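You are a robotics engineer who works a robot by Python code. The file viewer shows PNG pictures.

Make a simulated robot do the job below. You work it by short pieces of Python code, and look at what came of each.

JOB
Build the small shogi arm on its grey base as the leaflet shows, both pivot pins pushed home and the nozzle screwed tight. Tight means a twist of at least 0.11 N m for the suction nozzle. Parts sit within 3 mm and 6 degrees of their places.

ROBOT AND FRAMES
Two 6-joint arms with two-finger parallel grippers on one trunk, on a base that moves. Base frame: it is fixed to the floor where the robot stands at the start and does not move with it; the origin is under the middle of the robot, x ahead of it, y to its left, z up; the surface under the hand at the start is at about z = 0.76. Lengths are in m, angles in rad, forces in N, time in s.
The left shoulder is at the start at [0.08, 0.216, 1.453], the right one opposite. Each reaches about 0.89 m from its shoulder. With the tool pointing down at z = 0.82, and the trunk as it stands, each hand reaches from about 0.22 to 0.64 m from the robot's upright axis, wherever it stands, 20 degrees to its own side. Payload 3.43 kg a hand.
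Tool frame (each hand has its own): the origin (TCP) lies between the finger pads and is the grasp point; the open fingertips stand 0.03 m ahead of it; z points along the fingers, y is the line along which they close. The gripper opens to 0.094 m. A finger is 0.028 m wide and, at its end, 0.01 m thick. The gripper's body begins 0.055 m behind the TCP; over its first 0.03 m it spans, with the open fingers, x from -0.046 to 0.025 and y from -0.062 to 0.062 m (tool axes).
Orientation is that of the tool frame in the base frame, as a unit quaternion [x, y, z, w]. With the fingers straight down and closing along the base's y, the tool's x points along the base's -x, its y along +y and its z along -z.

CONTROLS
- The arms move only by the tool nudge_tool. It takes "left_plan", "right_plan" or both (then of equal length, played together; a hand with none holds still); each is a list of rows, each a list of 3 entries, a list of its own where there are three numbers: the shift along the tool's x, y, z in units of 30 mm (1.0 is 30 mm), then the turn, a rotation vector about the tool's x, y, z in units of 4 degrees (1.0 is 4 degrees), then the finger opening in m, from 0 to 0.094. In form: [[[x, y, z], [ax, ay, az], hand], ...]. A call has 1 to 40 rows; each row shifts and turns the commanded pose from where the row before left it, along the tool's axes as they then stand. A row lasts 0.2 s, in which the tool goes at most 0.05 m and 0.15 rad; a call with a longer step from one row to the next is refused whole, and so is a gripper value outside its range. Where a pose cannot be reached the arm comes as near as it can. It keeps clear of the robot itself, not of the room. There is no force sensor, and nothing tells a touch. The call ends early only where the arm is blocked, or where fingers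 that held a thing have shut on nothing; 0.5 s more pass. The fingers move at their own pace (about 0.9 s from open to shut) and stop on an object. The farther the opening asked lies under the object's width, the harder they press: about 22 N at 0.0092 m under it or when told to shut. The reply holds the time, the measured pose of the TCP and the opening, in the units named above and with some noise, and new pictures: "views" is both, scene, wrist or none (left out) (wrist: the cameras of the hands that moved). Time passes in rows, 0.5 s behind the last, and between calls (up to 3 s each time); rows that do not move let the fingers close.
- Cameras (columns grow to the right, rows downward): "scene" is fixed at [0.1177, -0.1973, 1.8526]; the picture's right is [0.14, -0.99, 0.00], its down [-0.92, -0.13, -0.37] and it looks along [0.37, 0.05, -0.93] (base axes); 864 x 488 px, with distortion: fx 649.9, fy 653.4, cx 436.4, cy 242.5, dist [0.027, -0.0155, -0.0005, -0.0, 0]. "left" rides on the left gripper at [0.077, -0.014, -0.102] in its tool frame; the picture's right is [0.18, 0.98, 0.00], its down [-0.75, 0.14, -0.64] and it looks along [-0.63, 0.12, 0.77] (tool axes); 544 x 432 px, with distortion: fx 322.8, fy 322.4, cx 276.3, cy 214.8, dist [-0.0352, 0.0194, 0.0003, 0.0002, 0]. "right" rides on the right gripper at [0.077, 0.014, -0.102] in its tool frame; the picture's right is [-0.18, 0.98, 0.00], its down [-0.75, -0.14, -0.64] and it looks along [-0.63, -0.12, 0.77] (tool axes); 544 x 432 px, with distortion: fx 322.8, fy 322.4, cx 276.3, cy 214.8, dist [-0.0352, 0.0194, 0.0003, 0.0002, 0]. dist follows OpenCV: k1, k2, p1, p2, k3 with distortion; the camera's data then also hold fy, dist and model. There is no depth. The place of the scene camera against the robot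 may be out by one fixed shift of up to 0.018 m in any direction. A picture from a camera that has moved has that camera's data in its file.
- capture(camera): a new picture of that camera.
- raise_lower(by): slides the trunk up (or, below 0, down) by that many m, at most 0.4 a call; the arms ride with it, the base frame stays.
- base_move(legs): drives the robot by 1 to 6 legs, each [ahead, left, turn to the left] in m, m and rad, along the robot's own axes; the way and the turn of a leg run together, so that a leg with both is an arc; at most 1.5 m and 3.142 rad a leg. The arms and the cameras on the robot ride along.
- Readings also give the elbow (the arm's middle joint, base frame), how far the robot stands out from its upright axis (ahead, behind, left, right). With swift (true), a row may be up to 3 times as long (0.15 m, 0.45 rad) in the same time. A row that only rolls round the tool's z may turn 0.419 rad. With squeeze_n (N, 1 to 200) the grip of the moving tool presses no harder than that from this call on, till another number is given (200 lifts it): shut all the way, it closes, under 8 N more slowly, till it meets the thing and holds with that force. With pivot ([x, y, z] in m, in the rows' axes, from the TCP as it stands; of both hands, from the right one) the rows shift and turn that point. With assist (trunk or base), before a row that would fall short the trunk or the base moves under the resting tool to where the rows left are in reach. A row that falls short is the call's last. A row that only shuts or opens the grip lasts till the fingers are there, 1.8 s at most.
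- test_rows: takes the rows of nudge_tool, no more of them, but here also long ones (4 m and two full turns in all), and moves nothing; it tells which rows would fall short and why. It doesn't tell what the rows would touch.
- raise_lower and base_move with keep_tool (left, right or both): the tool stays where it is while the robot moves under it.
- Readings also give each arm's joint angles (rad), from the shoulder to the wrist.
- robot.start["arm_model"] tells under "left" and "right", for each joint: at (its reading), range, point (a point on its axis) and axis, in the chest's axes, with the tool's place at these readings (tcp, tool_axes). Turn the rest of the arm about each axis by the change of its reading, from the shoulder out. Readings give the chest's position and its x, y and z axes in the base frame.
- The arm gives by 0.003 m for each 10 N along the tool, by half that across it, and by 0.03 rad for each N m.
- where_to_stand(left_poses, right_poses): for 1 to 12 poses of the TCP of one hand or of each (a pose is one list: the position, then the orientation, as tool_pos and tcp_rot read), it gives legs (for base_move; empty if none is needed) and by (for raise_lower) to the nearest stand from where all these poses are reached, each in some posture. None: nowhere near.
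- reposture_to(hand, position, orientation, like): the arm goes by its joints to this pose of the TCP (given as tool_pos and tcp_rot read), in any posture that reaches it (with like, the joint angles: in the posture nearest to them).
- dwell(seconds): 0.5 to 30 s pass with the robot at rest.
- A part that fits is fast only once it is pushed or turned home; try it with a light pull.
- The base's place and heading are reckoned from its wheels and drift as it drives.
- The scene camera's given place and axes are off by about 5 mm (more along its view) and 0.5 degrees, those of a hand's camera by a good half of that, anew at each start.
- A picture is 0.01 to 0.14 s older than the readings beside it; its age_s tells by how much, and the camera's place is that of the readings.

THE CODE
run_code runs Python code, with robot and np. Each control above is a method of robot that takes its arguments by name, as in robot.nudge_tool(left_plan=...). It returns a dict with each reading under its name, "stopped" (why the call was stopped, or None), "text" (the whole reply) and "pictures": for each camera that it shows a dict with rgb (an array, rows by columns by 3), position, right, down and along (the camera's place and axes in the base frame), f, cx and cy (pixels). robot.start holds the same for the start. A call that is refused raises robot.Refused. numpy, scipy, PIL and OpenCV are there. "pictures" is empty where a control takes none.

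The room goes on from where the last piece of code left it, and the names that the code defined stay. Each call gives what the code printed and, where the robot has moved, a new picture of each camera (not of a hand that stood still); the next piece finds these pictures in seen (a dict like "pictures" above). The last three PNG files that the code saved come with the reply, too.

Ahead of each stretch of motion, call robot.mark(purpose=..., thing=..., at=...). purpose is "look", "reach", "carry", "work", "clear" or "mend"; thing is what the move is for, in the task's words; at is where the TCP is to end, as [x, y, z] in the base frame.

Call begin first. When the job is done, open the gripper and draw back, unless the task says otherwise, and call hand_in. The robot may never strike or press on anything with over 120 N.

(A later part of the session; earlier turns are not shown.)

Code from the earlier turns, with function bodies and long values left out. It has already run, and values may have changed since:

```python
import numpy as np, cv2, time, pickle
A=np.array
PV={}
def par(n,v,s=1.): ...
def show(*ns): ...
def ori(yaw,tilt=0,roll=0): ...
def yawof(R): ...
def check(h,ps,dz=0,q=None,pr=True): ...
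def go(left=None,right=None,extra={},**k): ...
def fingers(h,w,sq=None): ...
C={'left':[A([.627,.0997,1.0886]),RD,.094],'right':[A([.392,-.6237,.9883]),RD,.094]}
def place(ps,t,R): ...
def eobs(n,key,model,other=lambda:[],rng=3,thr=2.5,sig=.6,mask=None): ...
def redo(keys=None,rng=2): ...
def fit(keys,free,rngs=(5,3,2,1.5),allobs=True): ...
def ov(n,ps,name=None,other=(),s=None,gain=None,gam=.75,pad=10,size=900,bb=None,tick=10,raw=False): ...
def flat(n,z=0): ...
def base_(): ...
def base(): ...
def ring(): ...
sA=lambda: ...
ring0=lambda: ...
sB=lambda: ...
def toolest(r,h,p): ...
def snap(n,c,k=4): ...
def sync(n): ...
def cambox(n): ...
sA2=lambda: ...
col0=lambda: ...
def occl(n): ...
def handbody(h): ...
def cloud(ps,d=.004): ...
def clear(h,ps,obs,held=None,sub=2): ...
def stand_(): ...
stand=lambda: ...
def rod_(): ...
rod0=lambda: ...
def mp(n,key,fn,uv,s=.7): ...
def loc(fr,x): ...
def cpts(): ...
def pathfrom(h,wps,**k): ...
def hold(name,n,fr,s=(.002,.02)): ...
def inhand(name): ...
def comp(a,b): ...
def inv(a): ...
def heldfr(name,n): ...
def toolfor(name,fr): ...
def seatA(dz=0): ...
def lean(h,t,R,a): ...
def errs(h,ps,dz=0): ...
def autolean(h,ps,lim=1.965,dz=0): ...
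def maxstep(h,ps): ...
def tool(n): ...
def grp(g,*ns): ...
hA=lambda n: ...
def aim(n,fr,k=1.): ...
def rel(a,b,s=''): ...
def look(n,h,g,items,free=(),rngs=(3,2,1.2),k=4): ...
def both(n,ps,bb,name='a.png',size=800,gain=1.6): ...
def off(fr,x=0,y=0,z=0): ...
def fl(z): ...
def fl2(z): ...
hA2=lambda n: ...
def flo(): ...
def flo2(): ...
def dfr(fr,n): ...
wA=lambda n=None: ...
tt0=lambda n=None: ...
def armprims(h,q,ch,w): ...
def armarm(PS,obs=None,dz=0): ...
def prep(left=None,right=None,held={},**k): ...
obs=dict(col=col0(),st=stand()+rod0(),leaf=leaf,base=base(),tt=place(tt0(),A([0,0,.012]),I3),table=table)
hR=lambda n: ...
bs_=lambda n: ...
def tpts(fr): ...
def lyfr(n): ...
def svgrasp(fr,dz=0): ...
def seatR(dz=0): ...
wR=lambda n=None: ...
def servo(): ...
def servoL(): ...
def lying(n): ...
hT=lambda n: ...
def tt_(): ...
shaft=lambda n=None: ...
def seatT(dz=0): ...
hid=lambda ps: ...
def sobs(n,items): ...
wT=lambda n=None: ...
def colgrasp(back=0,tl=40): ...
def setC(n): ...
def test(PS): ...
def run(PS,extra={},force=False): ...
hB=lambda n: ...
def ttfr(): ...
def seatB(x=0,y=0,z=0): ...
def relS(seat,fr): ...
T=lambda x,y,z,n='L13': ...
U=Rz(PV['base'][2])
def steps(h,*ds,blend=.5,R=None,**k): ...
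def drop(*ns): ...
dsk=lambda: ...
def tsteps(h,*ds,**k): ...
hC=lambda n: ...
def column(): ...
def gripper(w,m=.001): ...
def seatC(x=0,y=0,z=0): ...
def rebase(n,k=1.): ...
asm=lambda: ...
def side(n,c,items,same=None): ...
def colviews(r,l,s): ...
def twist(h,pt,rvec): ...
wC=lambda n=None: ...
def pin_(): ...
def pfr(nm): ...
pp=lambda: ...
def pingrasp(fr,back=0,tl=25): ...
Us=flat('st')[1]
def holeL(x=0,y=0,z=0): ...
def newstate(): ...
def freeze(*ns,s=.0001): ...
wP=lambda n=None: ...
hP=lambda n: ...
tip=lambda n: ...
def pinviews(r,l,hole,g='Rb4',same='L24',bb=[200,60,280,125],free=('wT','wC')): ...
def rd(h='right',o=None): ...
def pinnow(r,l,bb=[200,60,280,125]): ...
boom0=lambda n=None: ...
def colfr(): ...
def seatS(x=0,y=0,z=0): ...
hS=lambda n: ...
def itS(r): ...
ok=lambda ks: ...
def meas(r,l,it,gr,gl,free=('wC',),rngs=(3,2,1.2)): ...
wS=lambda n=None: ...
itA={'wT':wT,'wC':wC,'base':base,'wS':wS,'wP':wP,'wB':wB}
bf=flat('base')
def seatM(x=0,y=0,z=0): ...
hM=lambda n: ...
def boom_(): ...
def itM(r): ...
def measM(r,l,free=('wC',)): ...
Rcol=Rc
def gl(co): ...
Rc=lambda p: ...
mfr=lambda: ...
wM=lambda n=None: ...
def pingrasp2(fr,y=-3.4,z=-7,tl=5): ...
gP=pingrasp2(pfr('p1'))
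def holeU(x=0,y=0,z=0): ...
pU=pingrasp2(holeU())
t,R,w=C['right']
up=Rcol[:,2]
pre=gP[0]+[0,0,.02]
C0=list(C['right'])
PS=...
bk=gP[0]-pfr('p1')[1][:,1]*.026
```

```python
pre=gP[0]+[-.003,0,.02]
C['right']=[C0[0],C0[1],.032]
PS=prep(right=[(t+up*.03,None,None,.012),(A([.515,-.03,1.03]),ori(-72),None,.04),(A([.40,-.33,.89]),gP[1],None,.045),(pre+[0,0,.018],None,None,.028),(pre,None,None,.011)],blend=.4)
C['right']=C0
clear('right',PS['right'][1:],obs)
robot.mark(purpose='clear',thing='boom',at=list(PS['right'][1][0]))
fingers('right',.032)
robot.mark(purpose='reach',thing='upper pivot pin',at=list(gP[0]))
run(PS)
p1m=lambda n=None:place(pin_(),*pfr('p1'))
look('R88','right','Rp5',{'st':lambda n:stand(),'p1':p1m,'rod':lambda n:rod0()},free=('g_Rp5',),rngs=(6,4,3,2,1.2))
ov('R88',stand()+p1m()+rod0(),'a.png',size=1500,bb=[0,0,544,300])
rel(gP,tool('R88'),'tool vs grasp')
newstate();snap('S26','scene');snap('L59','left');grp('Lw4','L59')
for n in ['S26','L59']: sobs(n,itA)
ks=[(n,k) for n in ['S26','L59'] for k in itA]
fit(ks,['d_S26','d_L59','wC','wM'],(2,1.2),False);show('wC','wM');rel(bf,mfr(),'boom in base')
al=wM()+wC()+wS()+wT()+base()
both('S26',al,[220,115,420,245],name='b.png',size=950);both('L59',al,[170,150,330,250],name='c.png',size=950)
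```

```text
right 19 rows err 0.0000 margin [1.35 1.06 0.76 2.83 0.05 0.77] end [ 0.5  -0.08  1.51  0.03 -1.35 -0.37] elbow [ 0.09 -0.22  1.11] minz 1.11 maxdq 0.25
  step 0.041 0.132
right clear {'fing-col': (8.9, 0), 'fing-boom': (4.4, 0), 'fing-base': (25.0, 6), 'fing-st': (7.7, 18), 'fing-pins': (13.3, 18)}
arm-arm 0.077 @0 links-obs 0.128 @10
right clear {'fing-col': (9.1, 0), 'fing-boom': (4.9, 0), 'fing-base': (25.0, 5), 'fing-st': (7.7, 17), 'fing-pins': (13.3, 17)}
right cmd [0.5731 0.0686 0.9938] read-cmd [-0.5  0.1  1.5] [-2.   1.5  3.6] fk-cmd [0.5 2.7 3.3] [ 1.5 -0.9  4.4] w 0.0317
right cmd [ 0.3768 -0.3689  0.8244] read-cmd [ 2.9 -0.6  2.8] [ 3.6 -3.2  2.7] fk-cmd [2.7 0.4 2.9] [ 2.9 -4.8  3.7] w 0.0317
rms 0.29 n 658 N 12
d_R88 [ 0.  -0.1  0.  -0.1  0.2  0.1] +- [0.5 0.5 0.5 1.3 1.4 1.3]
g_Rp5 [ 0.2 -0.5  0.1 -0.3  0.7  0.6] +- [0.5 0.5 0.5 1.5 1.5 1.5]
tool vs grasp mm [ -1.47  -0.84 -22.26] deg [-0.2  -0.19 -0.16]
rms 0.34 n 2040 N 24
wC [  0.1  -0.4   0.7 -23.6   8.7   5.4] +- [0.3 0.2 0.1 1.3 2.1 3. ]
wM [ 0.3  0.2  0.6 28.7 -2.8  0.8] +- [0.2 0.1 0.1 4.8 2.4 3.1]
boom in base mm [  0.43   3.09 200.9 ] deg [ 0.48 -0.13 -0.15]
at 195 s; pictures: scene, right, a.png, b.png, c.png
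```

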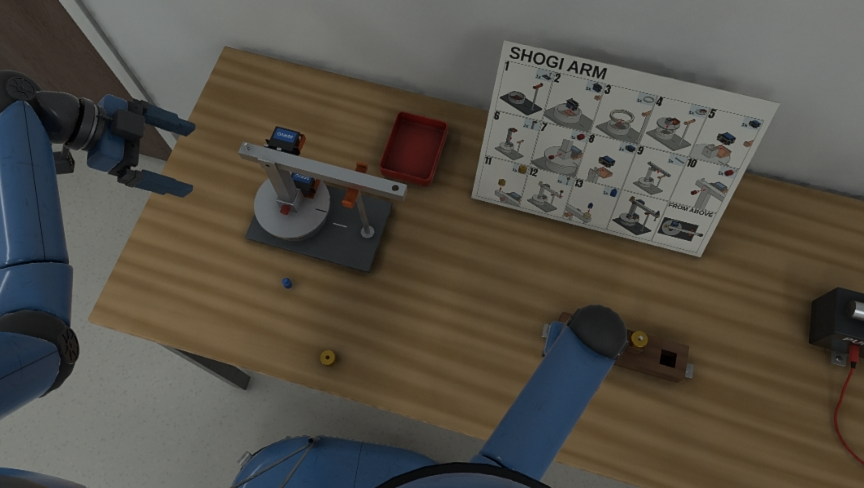

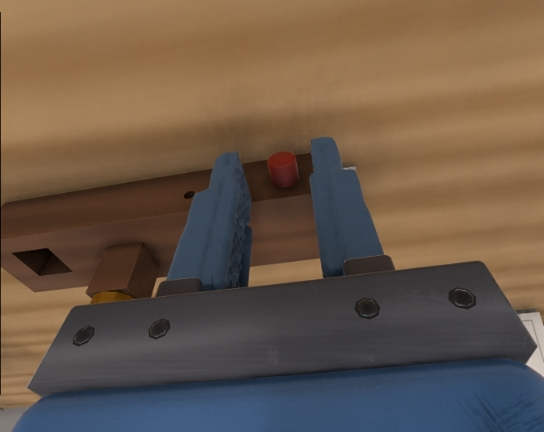

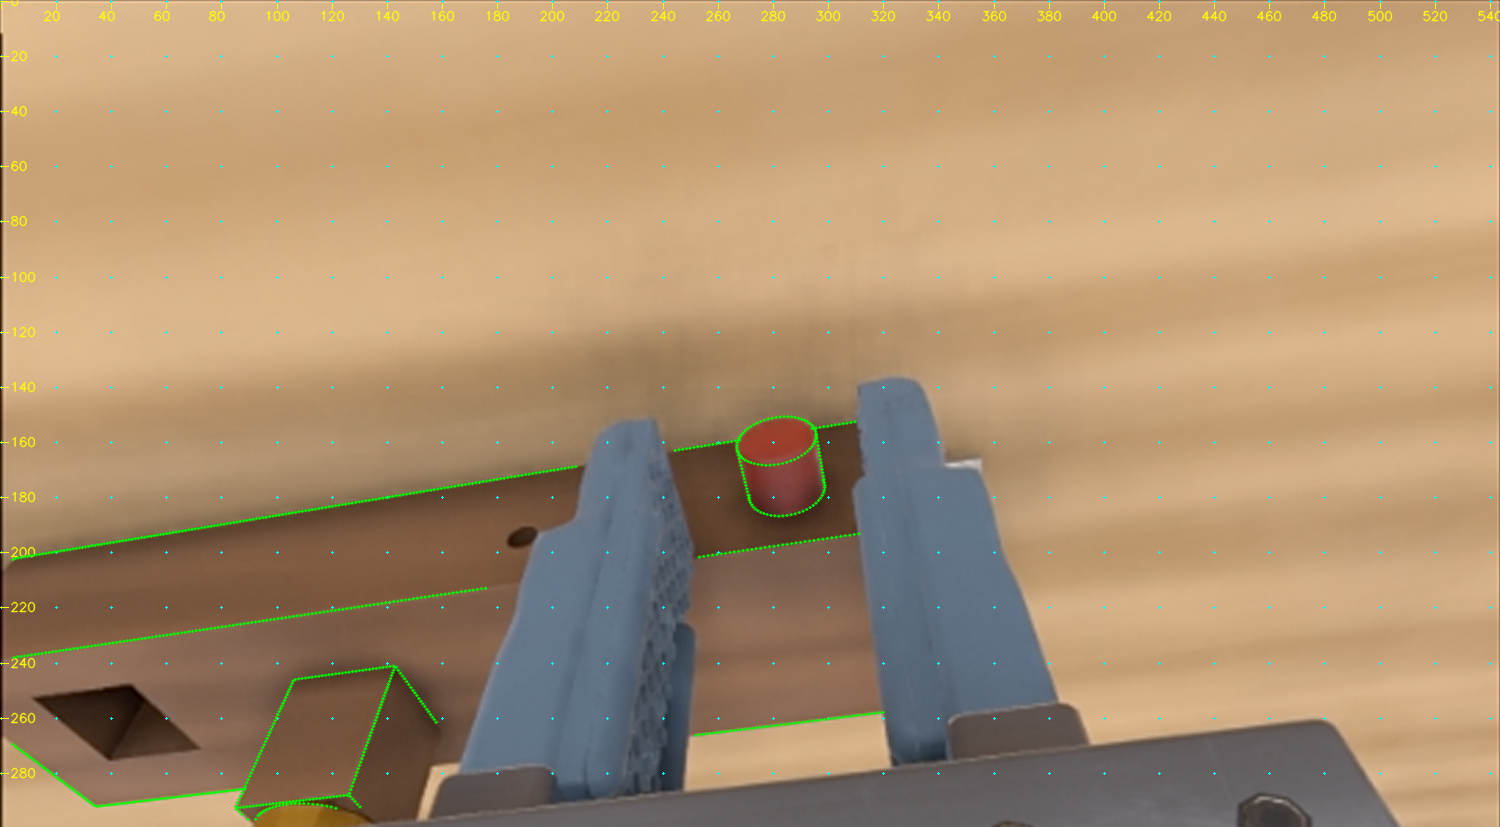

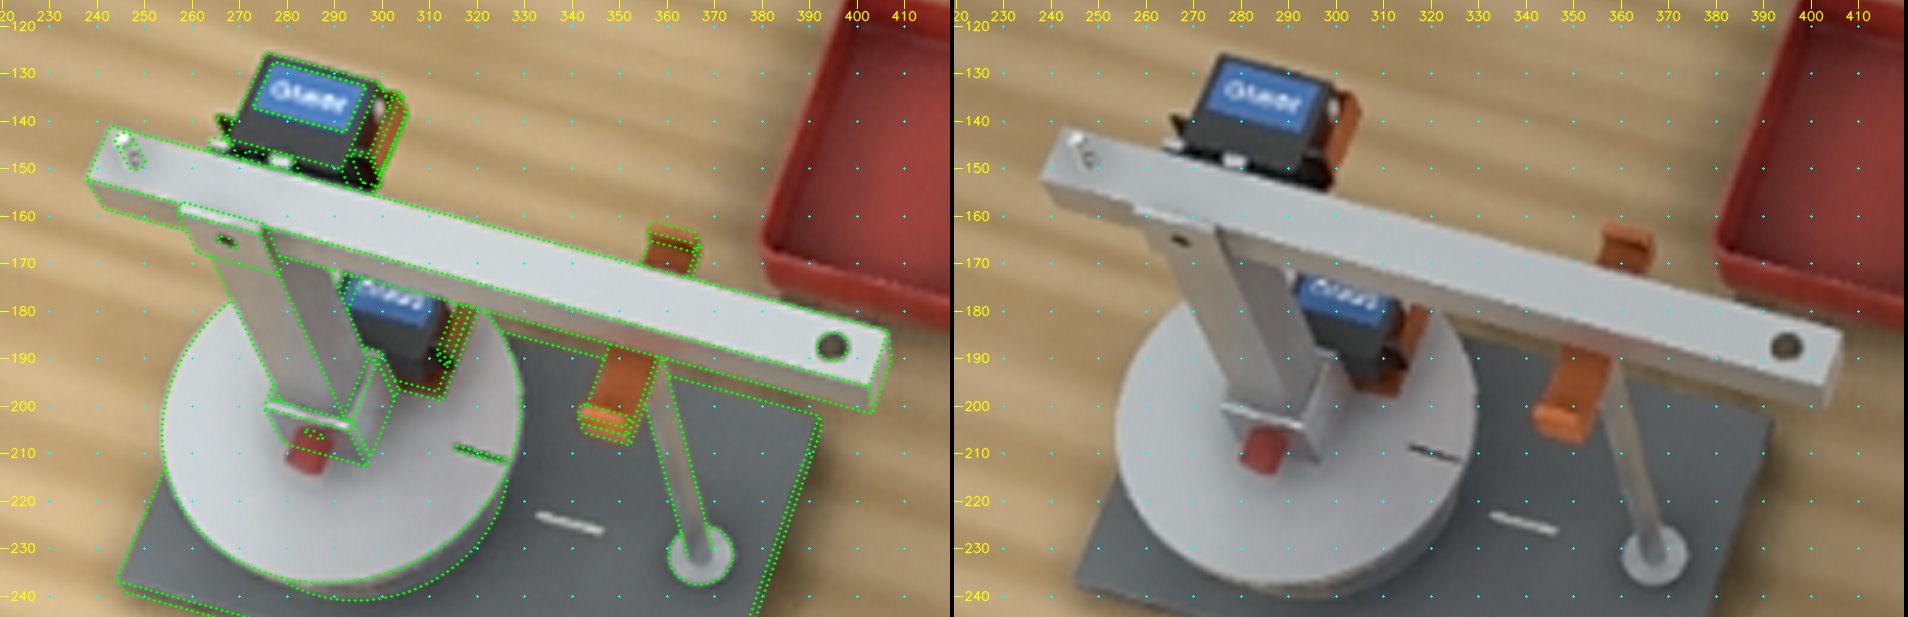

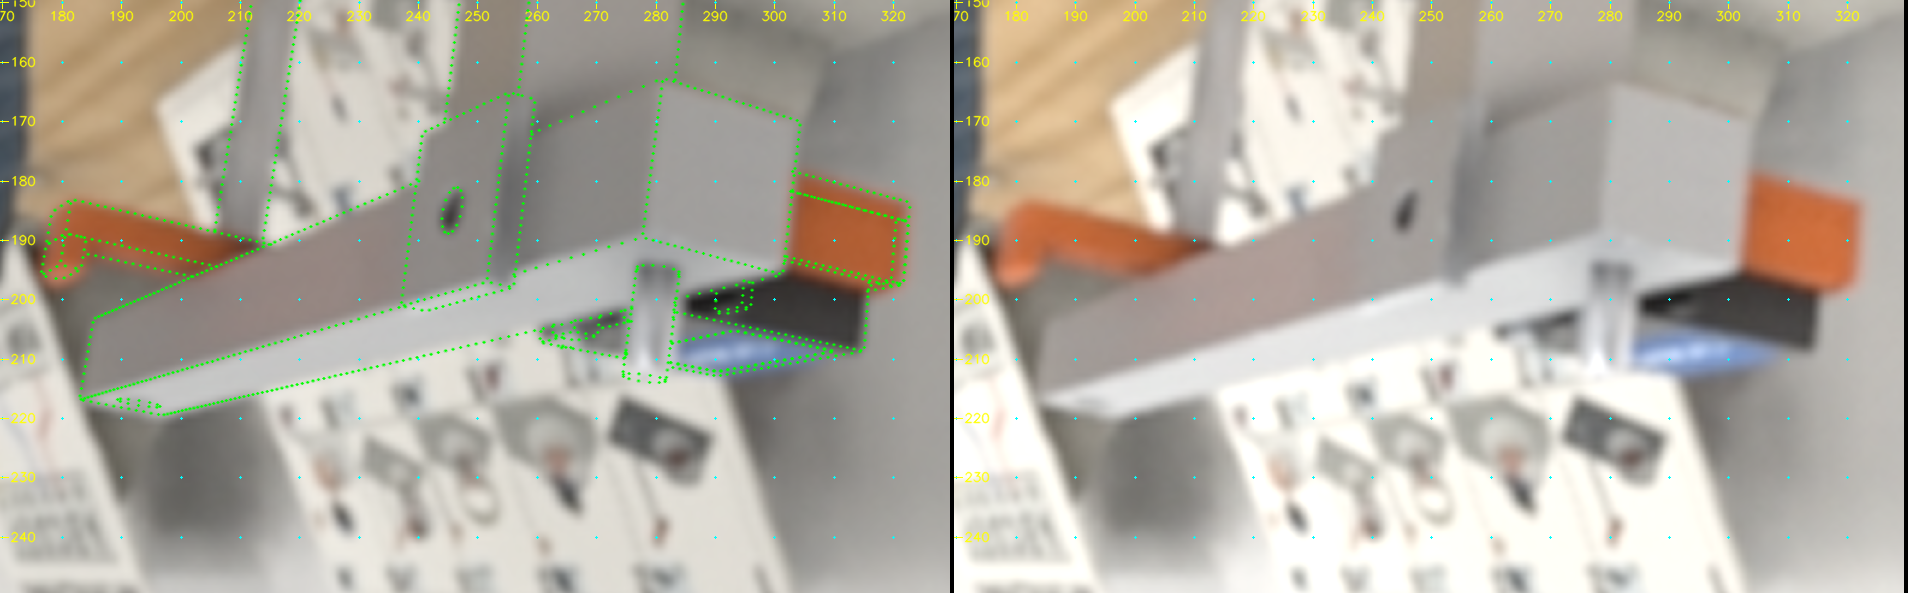

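```python
fit([('R88','p1'),('R88','st'),('R78','p1'),('R78','st'),('R45','p1'),('R45','st')],['p1','d_R88'],(1.5,1.),False);show('p1')
gP=pingrasp2(pfr('p1'));tg=aim('R88',gP);tg=(tg[0],aim('R88',gP,.5)[1])
go(right=[(tg[0]+[0,0,.008],tg[1],.028,.01),(tg[0],None,None,.005)])
fingers('right',0.)
look('R89','right','Rp5',{'st':lambda n:stand()},rngs=(4,2,1.2))
rel(gP,tool('R89'),'tool vs grasp')
hold('hQ','R89',pfr('p1'),[.0003,.0005,.0005,.02,.0001,.005]);HP='hQ';print(np.round(inhand('hQ')[0]*1e3,1))
both('R89',stand()+hP('R89'),[220,130,340,260],size=800)
```

```text
rms 0.32 n 846 N 9
p1 [-189.3  -55.5   21. ] +- [0.  0.1 0.1]
right cmd [ 0.3777 -0.3681  0.8018] read-cmd [ 2.3 -1.3  1.7] [1.5 1.3 4.1] fk-cmd [ 2.2 -0.3  2.5] [2.5 2.6 5.9] w 0.0277
right cmd [ 0.3777 -0.3681  0.8018] read-cmd [ 2.6 -1.3  1.4] [1.6 3.3 4.1] fk-cmd [ 2.1 -0.2  1.9] [2.5 2.7 5.9] w 0.0134
rms 0.28 n 362 N 6
d_R89 [0.5 0.2 0.9 0.4 0.9 0. ] +- [0.2 0.2 0.2 0.9 1.1 0.9]
tool vs grasp mm [-0.1  -0.43  0.18] deg [-0.06  0.35 -0.16]
[-17.7   0.4  25.5]
at 198 s; pictures: scene, right, a.png
```

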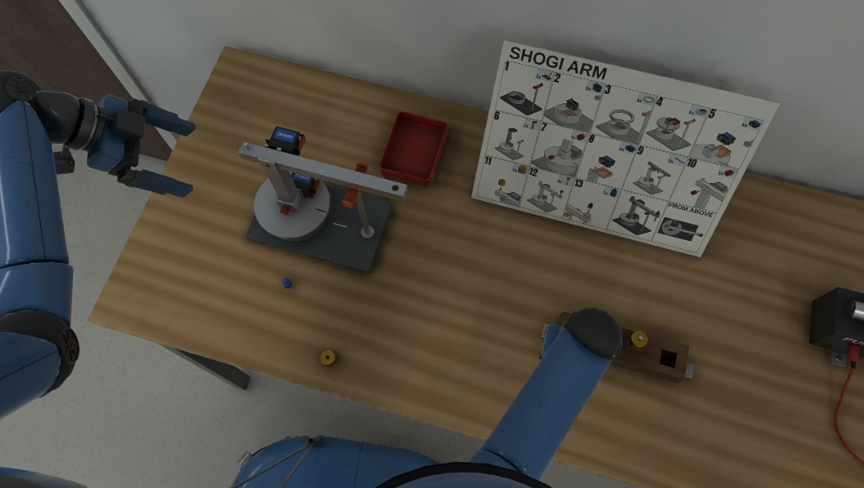

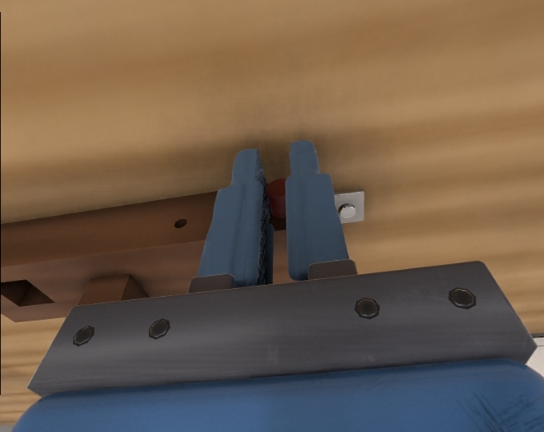

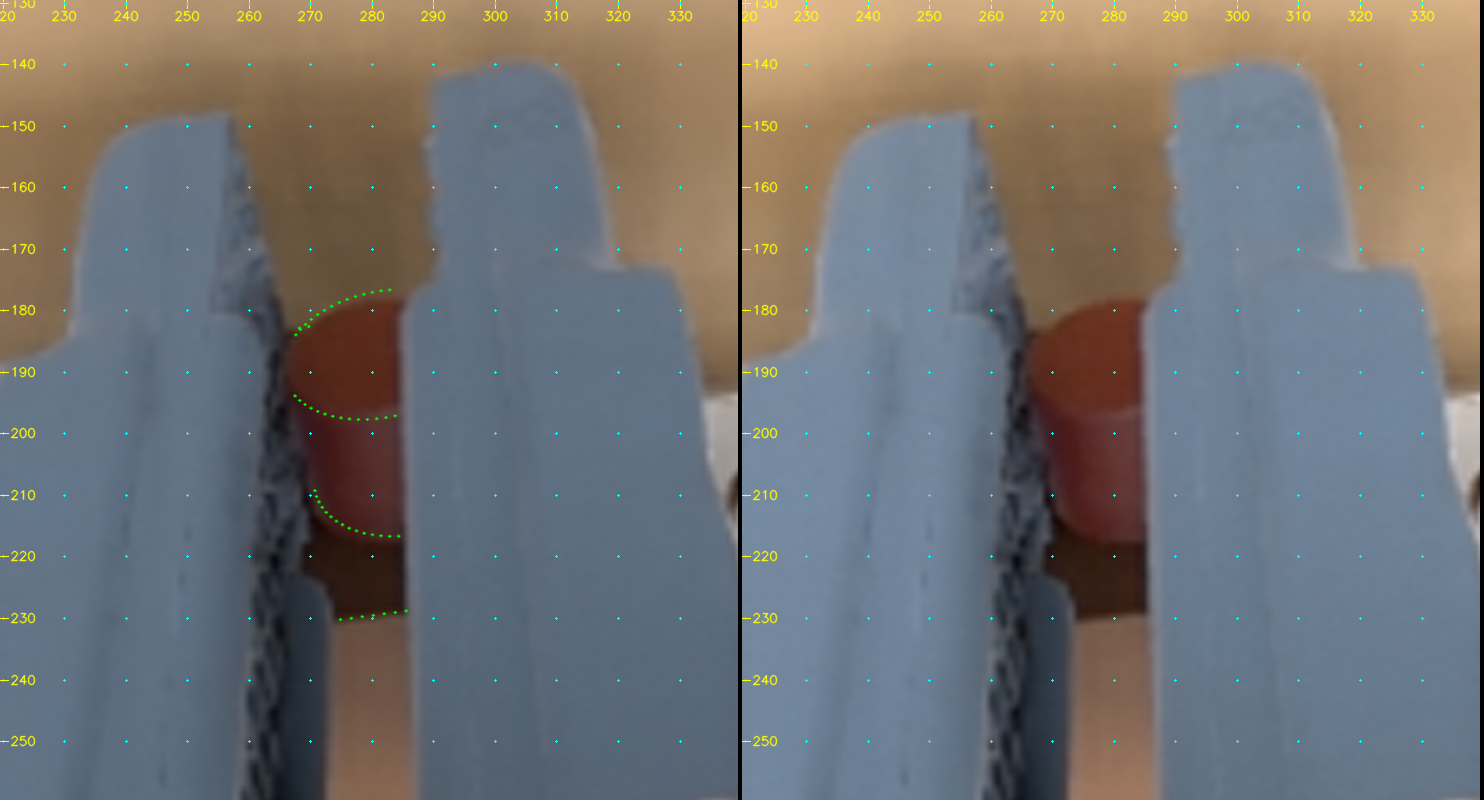

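```python
hold('hQ','R89',off(pfr('p1'),x=.2,y=.4,z=.2),[.0003,.0005,.0005,.02,.0001,.005])
obs.pop('pins');obs['boom']=wM()[:2];obs['col']=wC()+wS()[:5]
heldQ=place(pin_(),*inhand('hQ'))
pre=toolfor('hQ',holeU(y=-24,z=-2.3));t=C['right'][0];ay=pfr('p1')[1][:,1]
PS=prep(right=[(t-ay*.027,None,None,.008),(t-ay*.027+[0,.01,.03],None,None,.02),(A([.41,-.20,.92]),None,None,.048),(A([.455,.02,.99]),pre[1],None,.048),(pre[0]-U[:,1]*.025,None,None,.03),(pre[0],None,None,.009)],held={'right':heldQ},blend=.35)
print(np.round([Us.T@(p[0]-t)*1e3 for p in PS['right'][:7]],1))
print(test(PS))
```

```text
right 22 rows err 0.0000 margin [1.15 0.97 0.71 2.82 0.17 2.16] end [-0.68  0.61  1.08 -0.04 -1.64  0.82] elbow [ 0.26 -0.07  1.2 ] minz 1.11 maxdq 0.14
  step 0.046 0.005
right clear {'fing-st': (13.3, 0), 'fing-table': (9.8, 0), 'held-st': (-8.4, 0), 'held-table': (9.5, 0), 'held-base': (29.0, 15), 'held-col': (6.7, 21), 'held-boom': (11.0, 21), 'fing-col': (28.3, 21)}
arm-arm 0.037 @21 links-obs 0.108 @0
[[  0.   -6.3   0. ]
 [  0.  -13.9   0. ]
 [  0.  -21.6   0. ]
 [ -1.8 -27.2   5.4]
 [ -7.8 -28.1  23.6]
 [-35.6 -22.4  44.1]
 [-75.2 -13.2  65.7]]
every row is in reach
at 198 s; pictures: scene
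```

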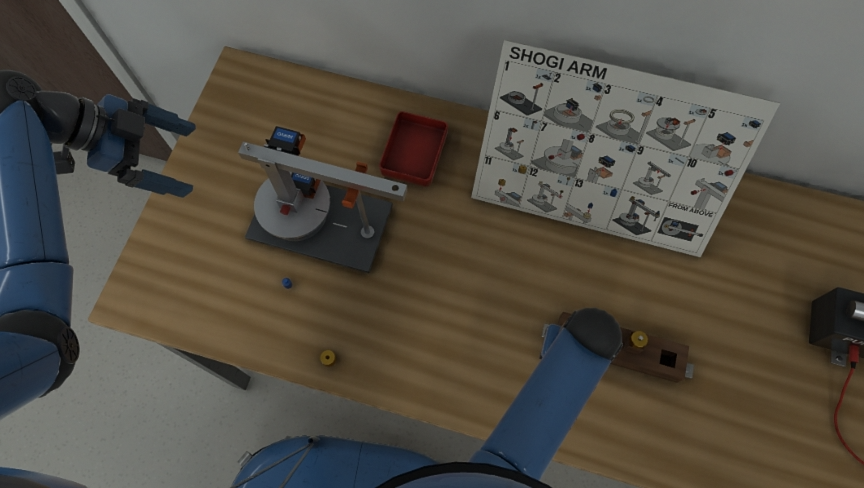

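```python
robot.mark(purpose='carry',thing='upper pivot pin',at=list(toolfor('hQ',holeU())[0]))
P=PS['right'];R=C['right'][1]
run({'right':P[:3]+[(t-ay*.0265,R,0.)]+P[3:]})
def itQ(r): return dict(itA,hQ=lambda:hid(hP(r))[1:]+hP(r)[:1])
newstate();snap('R90','right');grp('Rq1','R90');snap('L60','left');grp('Lw4','L60')
al=lambda r:hP(r)+wM()+wC()+wS()+wT()+base()
ov('R90',al('R90'),'a.png',size=1500,bb=[0,0,544,300]);both('L60',al('R90'),[170,140,330,240],name='b.png',size=950)
```

```text
right cmd [0.5246 0.1347 0.9918] read-cmd [1.5 2.8 1.9] [1.  0.7 1. ] fk-cmd [-0.1  2.8  1.3] [-0.7  2.8  4.2] w 0.0134
at 203 s; pictures: scene, right, a.png, b.png
```

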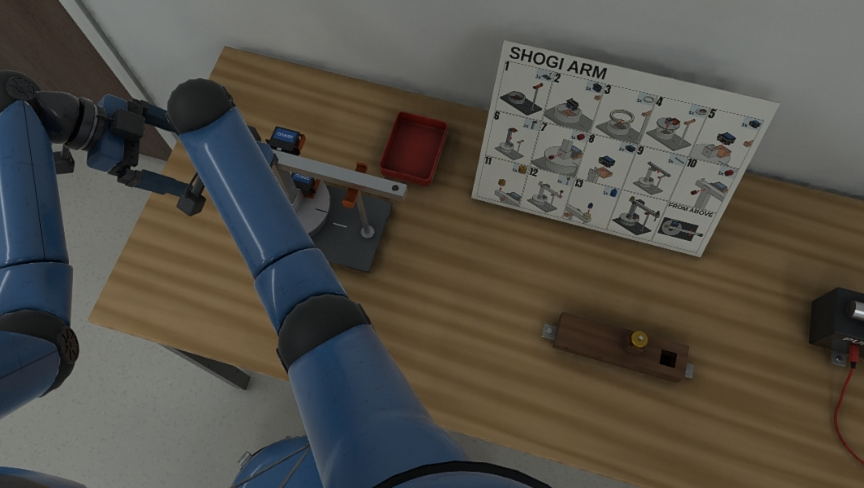

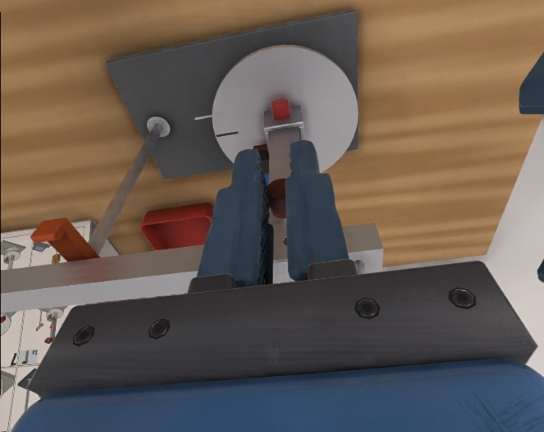

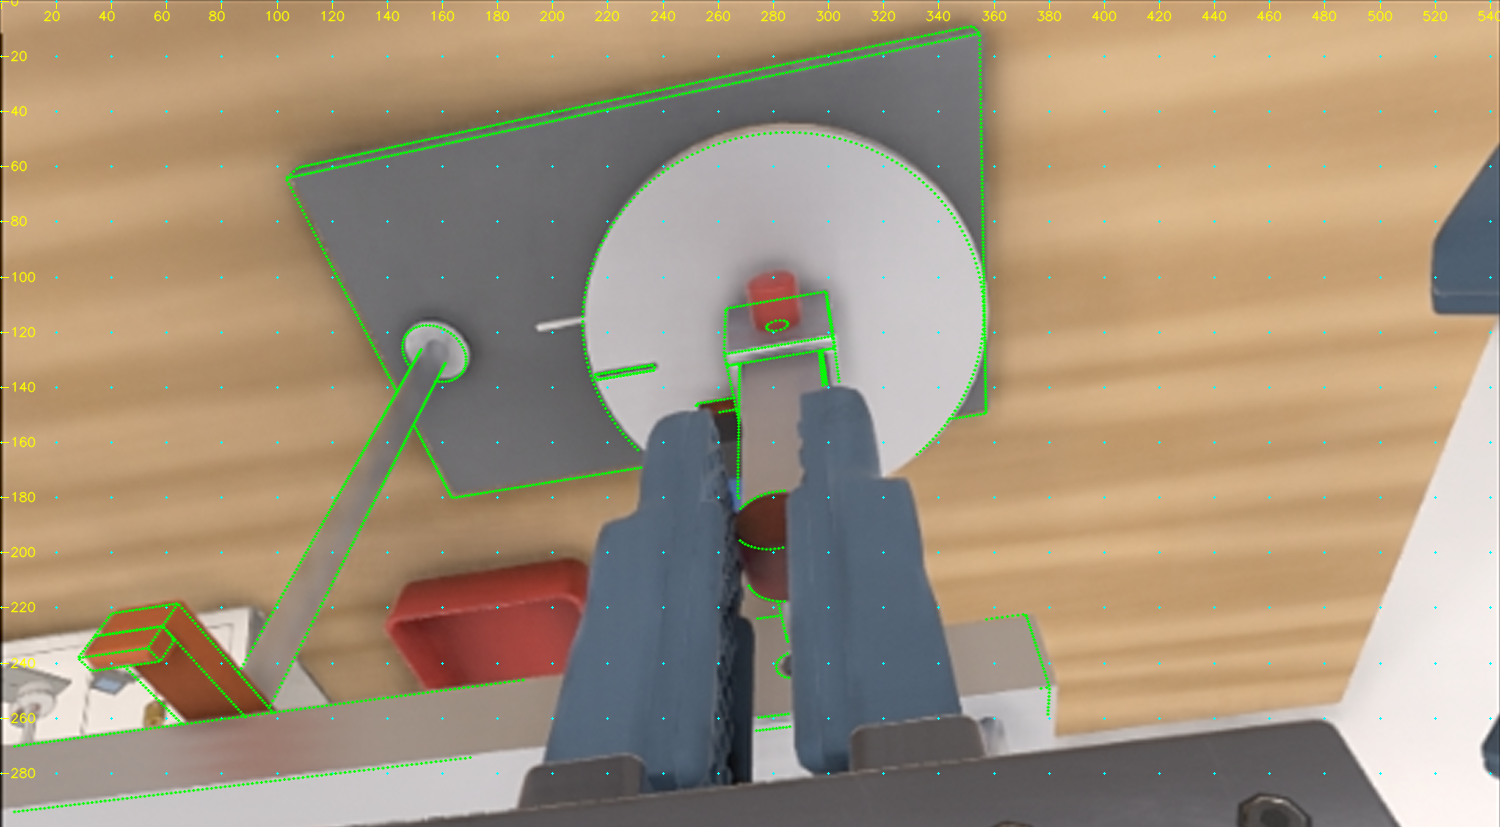

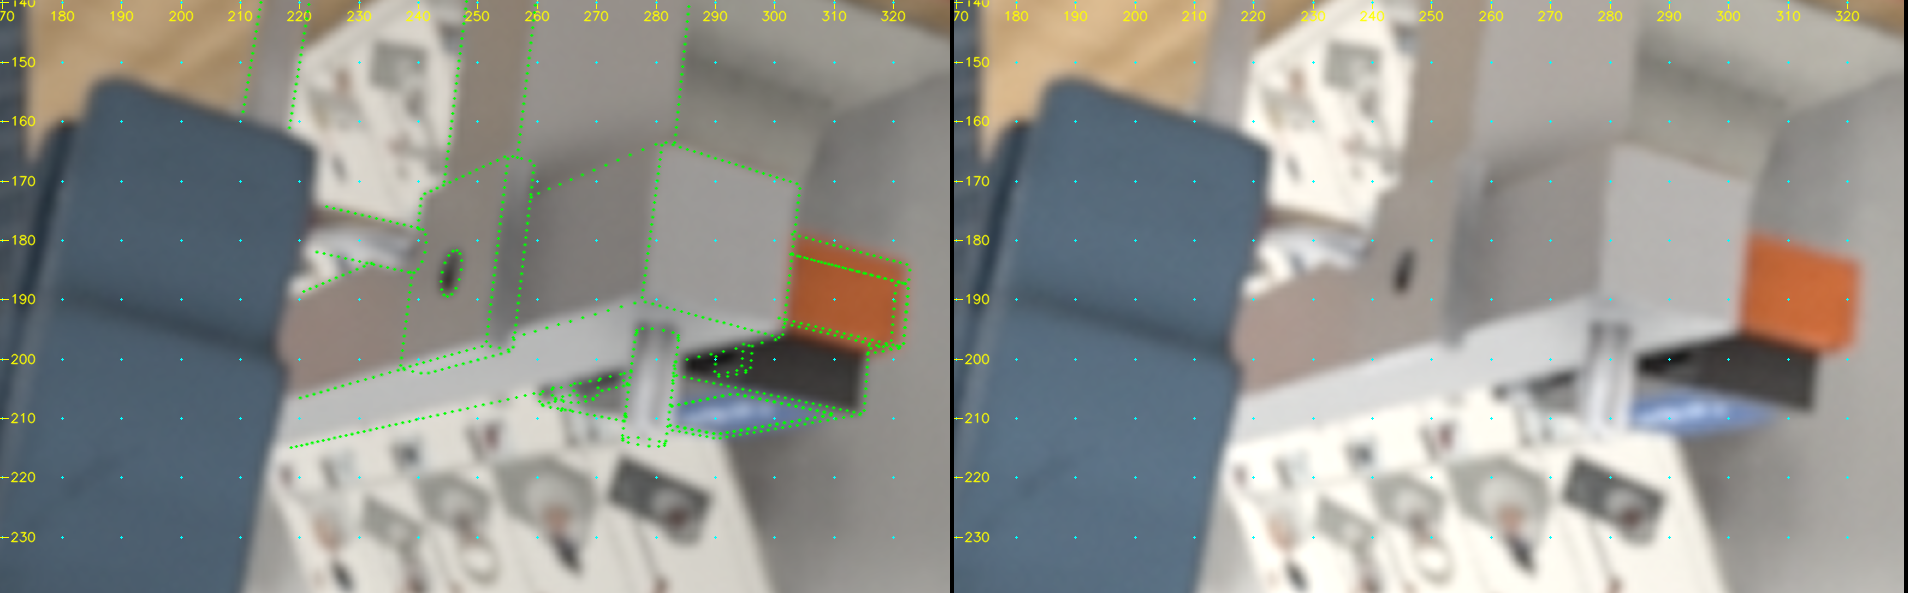

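```python
def measQ(r,l,free=('wC',),new=True):
    it=dict(itA,hQ=lambda:hid(hP(r)))
    if new: meas(r,l,it,'Rq1','Lw4',free=free)
    else:
        for n in [r,l]: sobs(n,it)
        ks=[(n,k) for n in [r,l] for k in it];fit(ks,['d_'+r,'d_'+l,'g_Rq1'],(3,2),False);fit(ks,['d_'+r,'d_'+l,'g_Rq1',*free],(2,1.2),False);show('g_Rq1',*free)
    rel(holeU(),tip(r),'tip');rel(holeU(),heldfr(HP,r),'head');rel(bf,holeU(),'hole in base')
    both(r,al(r),[250,170,390,280],size=800,gain=2);both(l,al(r),[200,155,280,215],name='b.png',size=900);drop(r,l)
drop('S26','L59','R81','L52','R77','L51')
measQ('R90','L60',new=False)
```

```text
rms 0.41 n 2728 N 18
rms 0.37 n 2586 N 24
g_Rq1 [ 0.1 -0.6  0.1 -2.  -1.1  1.1] +- [0.5 0.5 0.5 1.4 1.4 1.4]
wC [ -0.3  -0.5   0.5 -27.1  13.9  10.4] +- [0.2 0.2 0.1 1.2 1.2 1.5]
tip mm [-2.76 -8.22 -0.93] deg [ 0.2  -0.44 -0.08]
head mm [ -2.78 -24.22  -0.98] deg [ 0.2  -0.44 -0.08]
hole in base mm [  0.56 -10.81 210.26] deg [-1.37  0.33  0.09]
at 203 s; pictures: a.png, b.png
```

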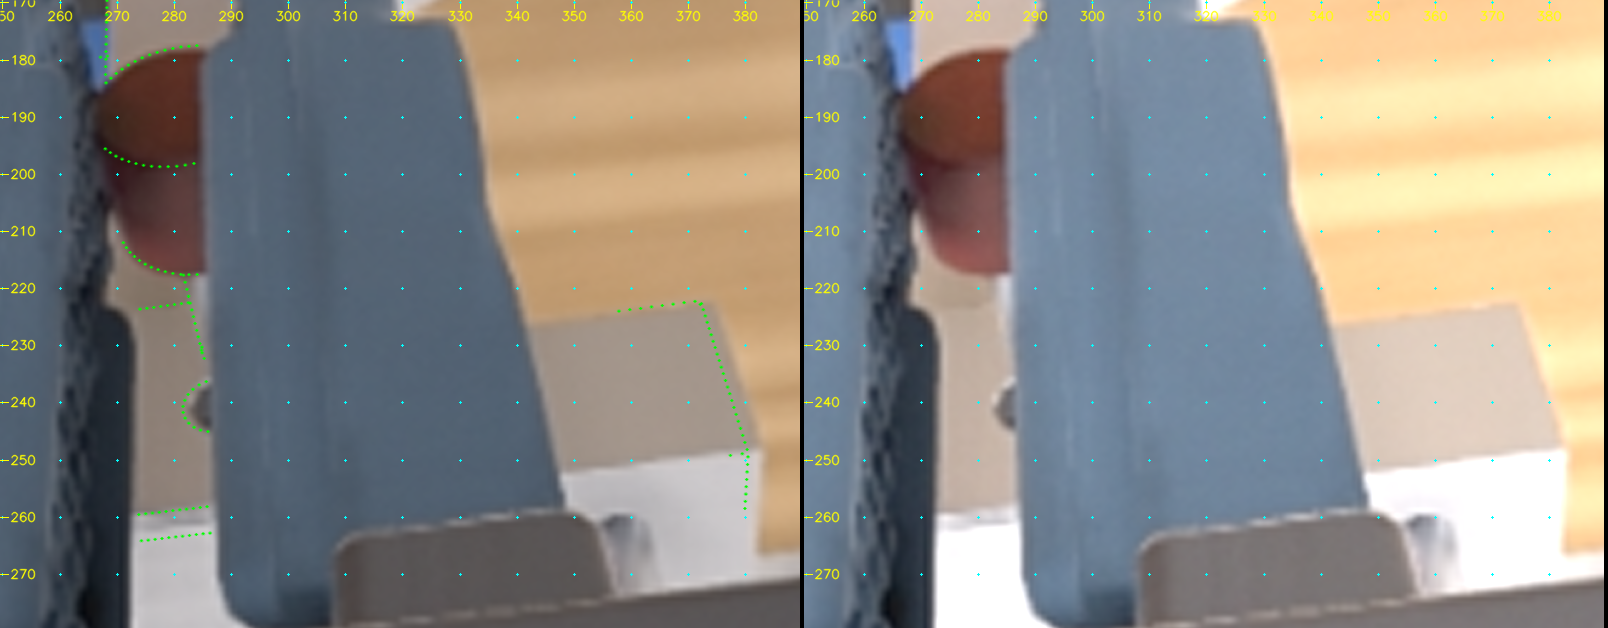

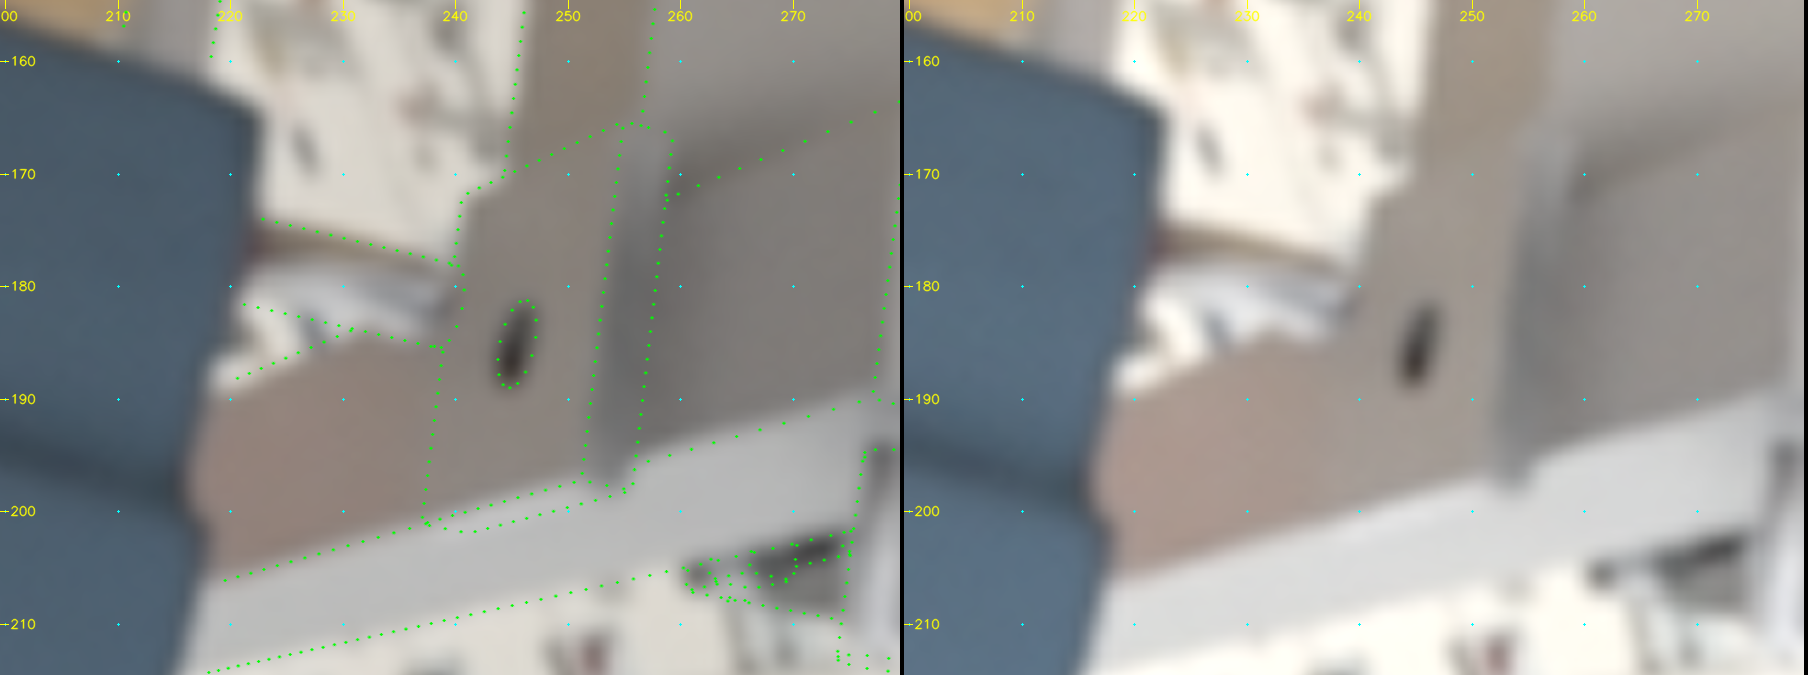

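```python
wC0=A([.1,-.4,.7,-23.6,8.7,5.4])*1e-3;PV['wC'][:]=wC0;Rcol=colfr()[1]
steps('right',(1.6,5.2,.7,2.8),R=Rcol)
measQ('R91','L61',free=())
```

```text
right cmd [0.5295 0.1324 0.9924] read-cmd [0.5 0.1 3.8] [1.  0.7 1. ] fk-cmd [0.3 1.9 4.1] [0.7 0.6 3. ] w 0.0134
rms 0.46 n 2941 N 12
rms 0.37 n 2709 N 12
d_R91 [-0.6  0.6 -0.4 -2.  -0.3  0.3] +- [0.1 0.1 0.  0.4 0.3 0.3]
d_L61 [-0.1  0.5  0.7  0.2  0.1  0.3] +- [0.1 0.2 0.1 0.5 0.5 0.5]
tip mm [ 0.26 -3.26  1.91] deg [ 0.05 -0.18  0.21]
head mm [  0.32 -19.26   1.89] deg [ 0.05 -0.18  0.21]
hole in base mm [  0.06 -11.29 210.39] deg [-1.17  0.03 -0.2 ]
at 204 s; pictures: scene, right, a.png, b.png
```

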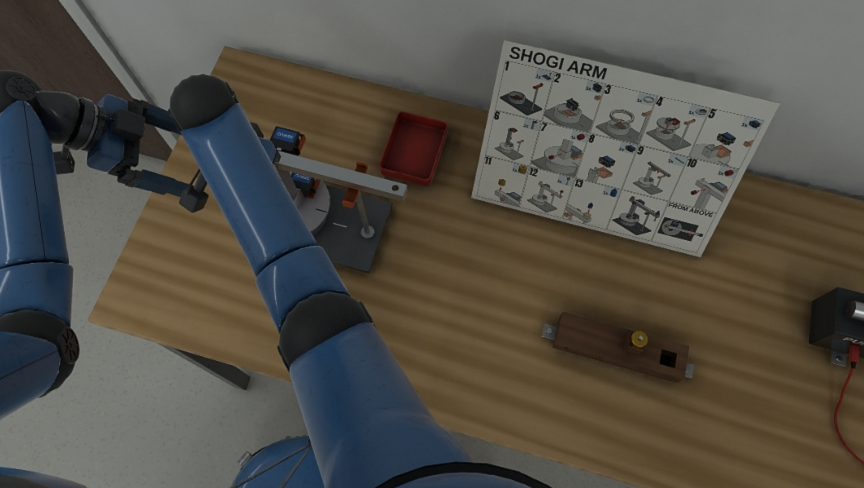

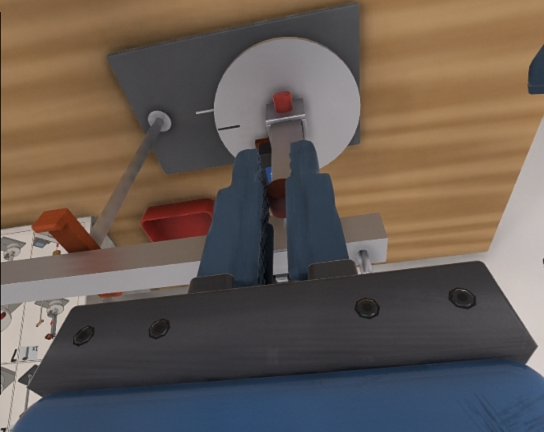

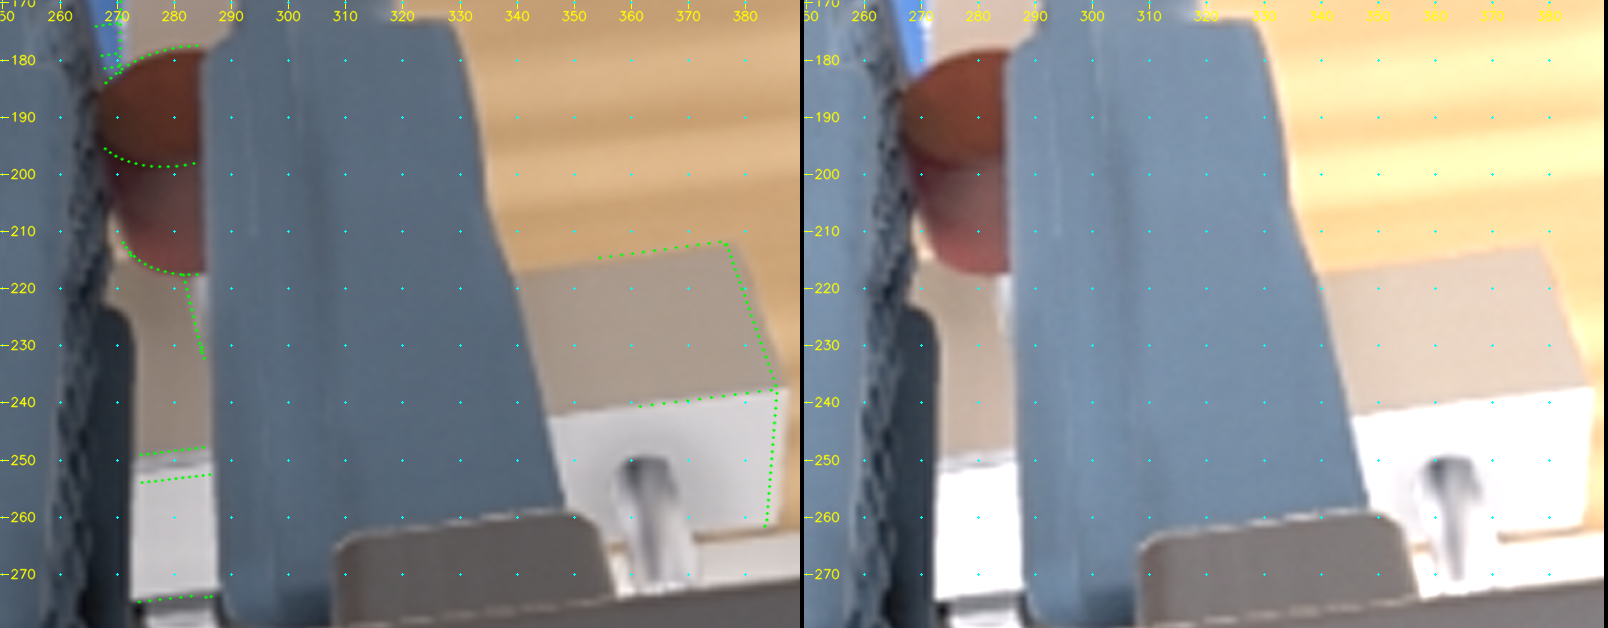

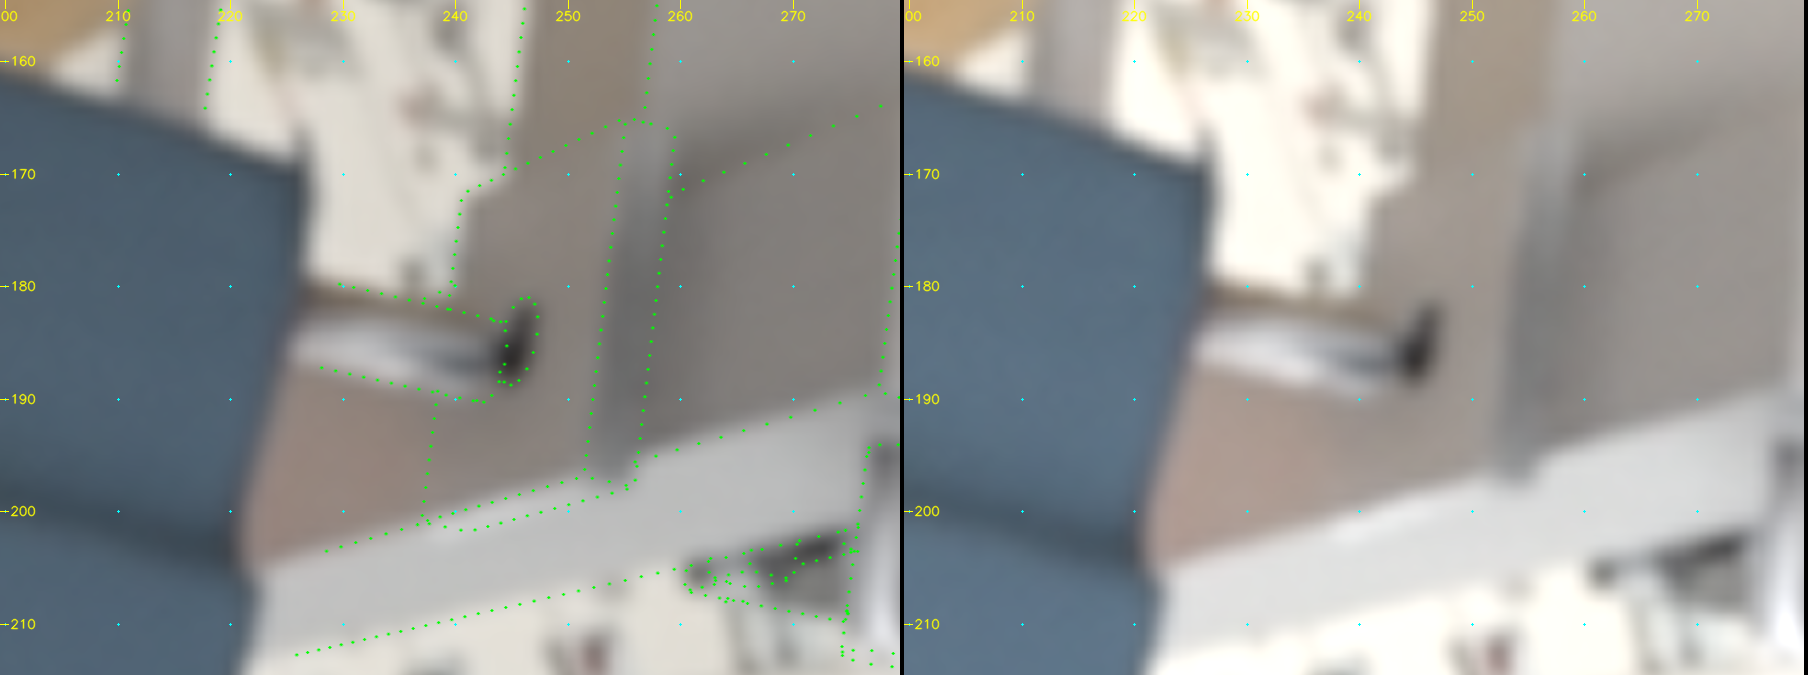

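```python
steps('right',(-.4,.8,-1.3,1.7),(0,2.5,0,2.5),R=Rcol,blend=.2)
measQ('R92','L62',free=())
```

```text
right cmd [0.5328 0.1323 0.9911] read-cmd [0.6 0.3 3.3] [1.  0.7 1. ] fk-cmd [0.1 1.6 3.5] [0.5 0.6 2.5] w 0.0134
rms 0.46 n 2937 N 12
rms 0.39 n 2732 N 12
d_R92 [-0.5  0.1 -0.2 -1.4  0.4  1.1] +- [0.1 0.1 0.  0.4 0.3 0.4]
d_L62 [-0.4  0.4  0.6  0.3 -1.   0.9] +- [0.1 0.2 0.1 0.5 0.5 0.5]
tip mm [ 0.31 -0.03 -0.02] deg [ 0.02 -0.17  0.22]
head mm [  0.37 -16.03  -0.03] deg [ 0.02 -0.17  0.22]
hole in base mm [  0.06 -11.29 210.39] deg [-1.17  0.03 -0.2 ]
at 205 s; pictures: scene, right, a.png, b.png
```

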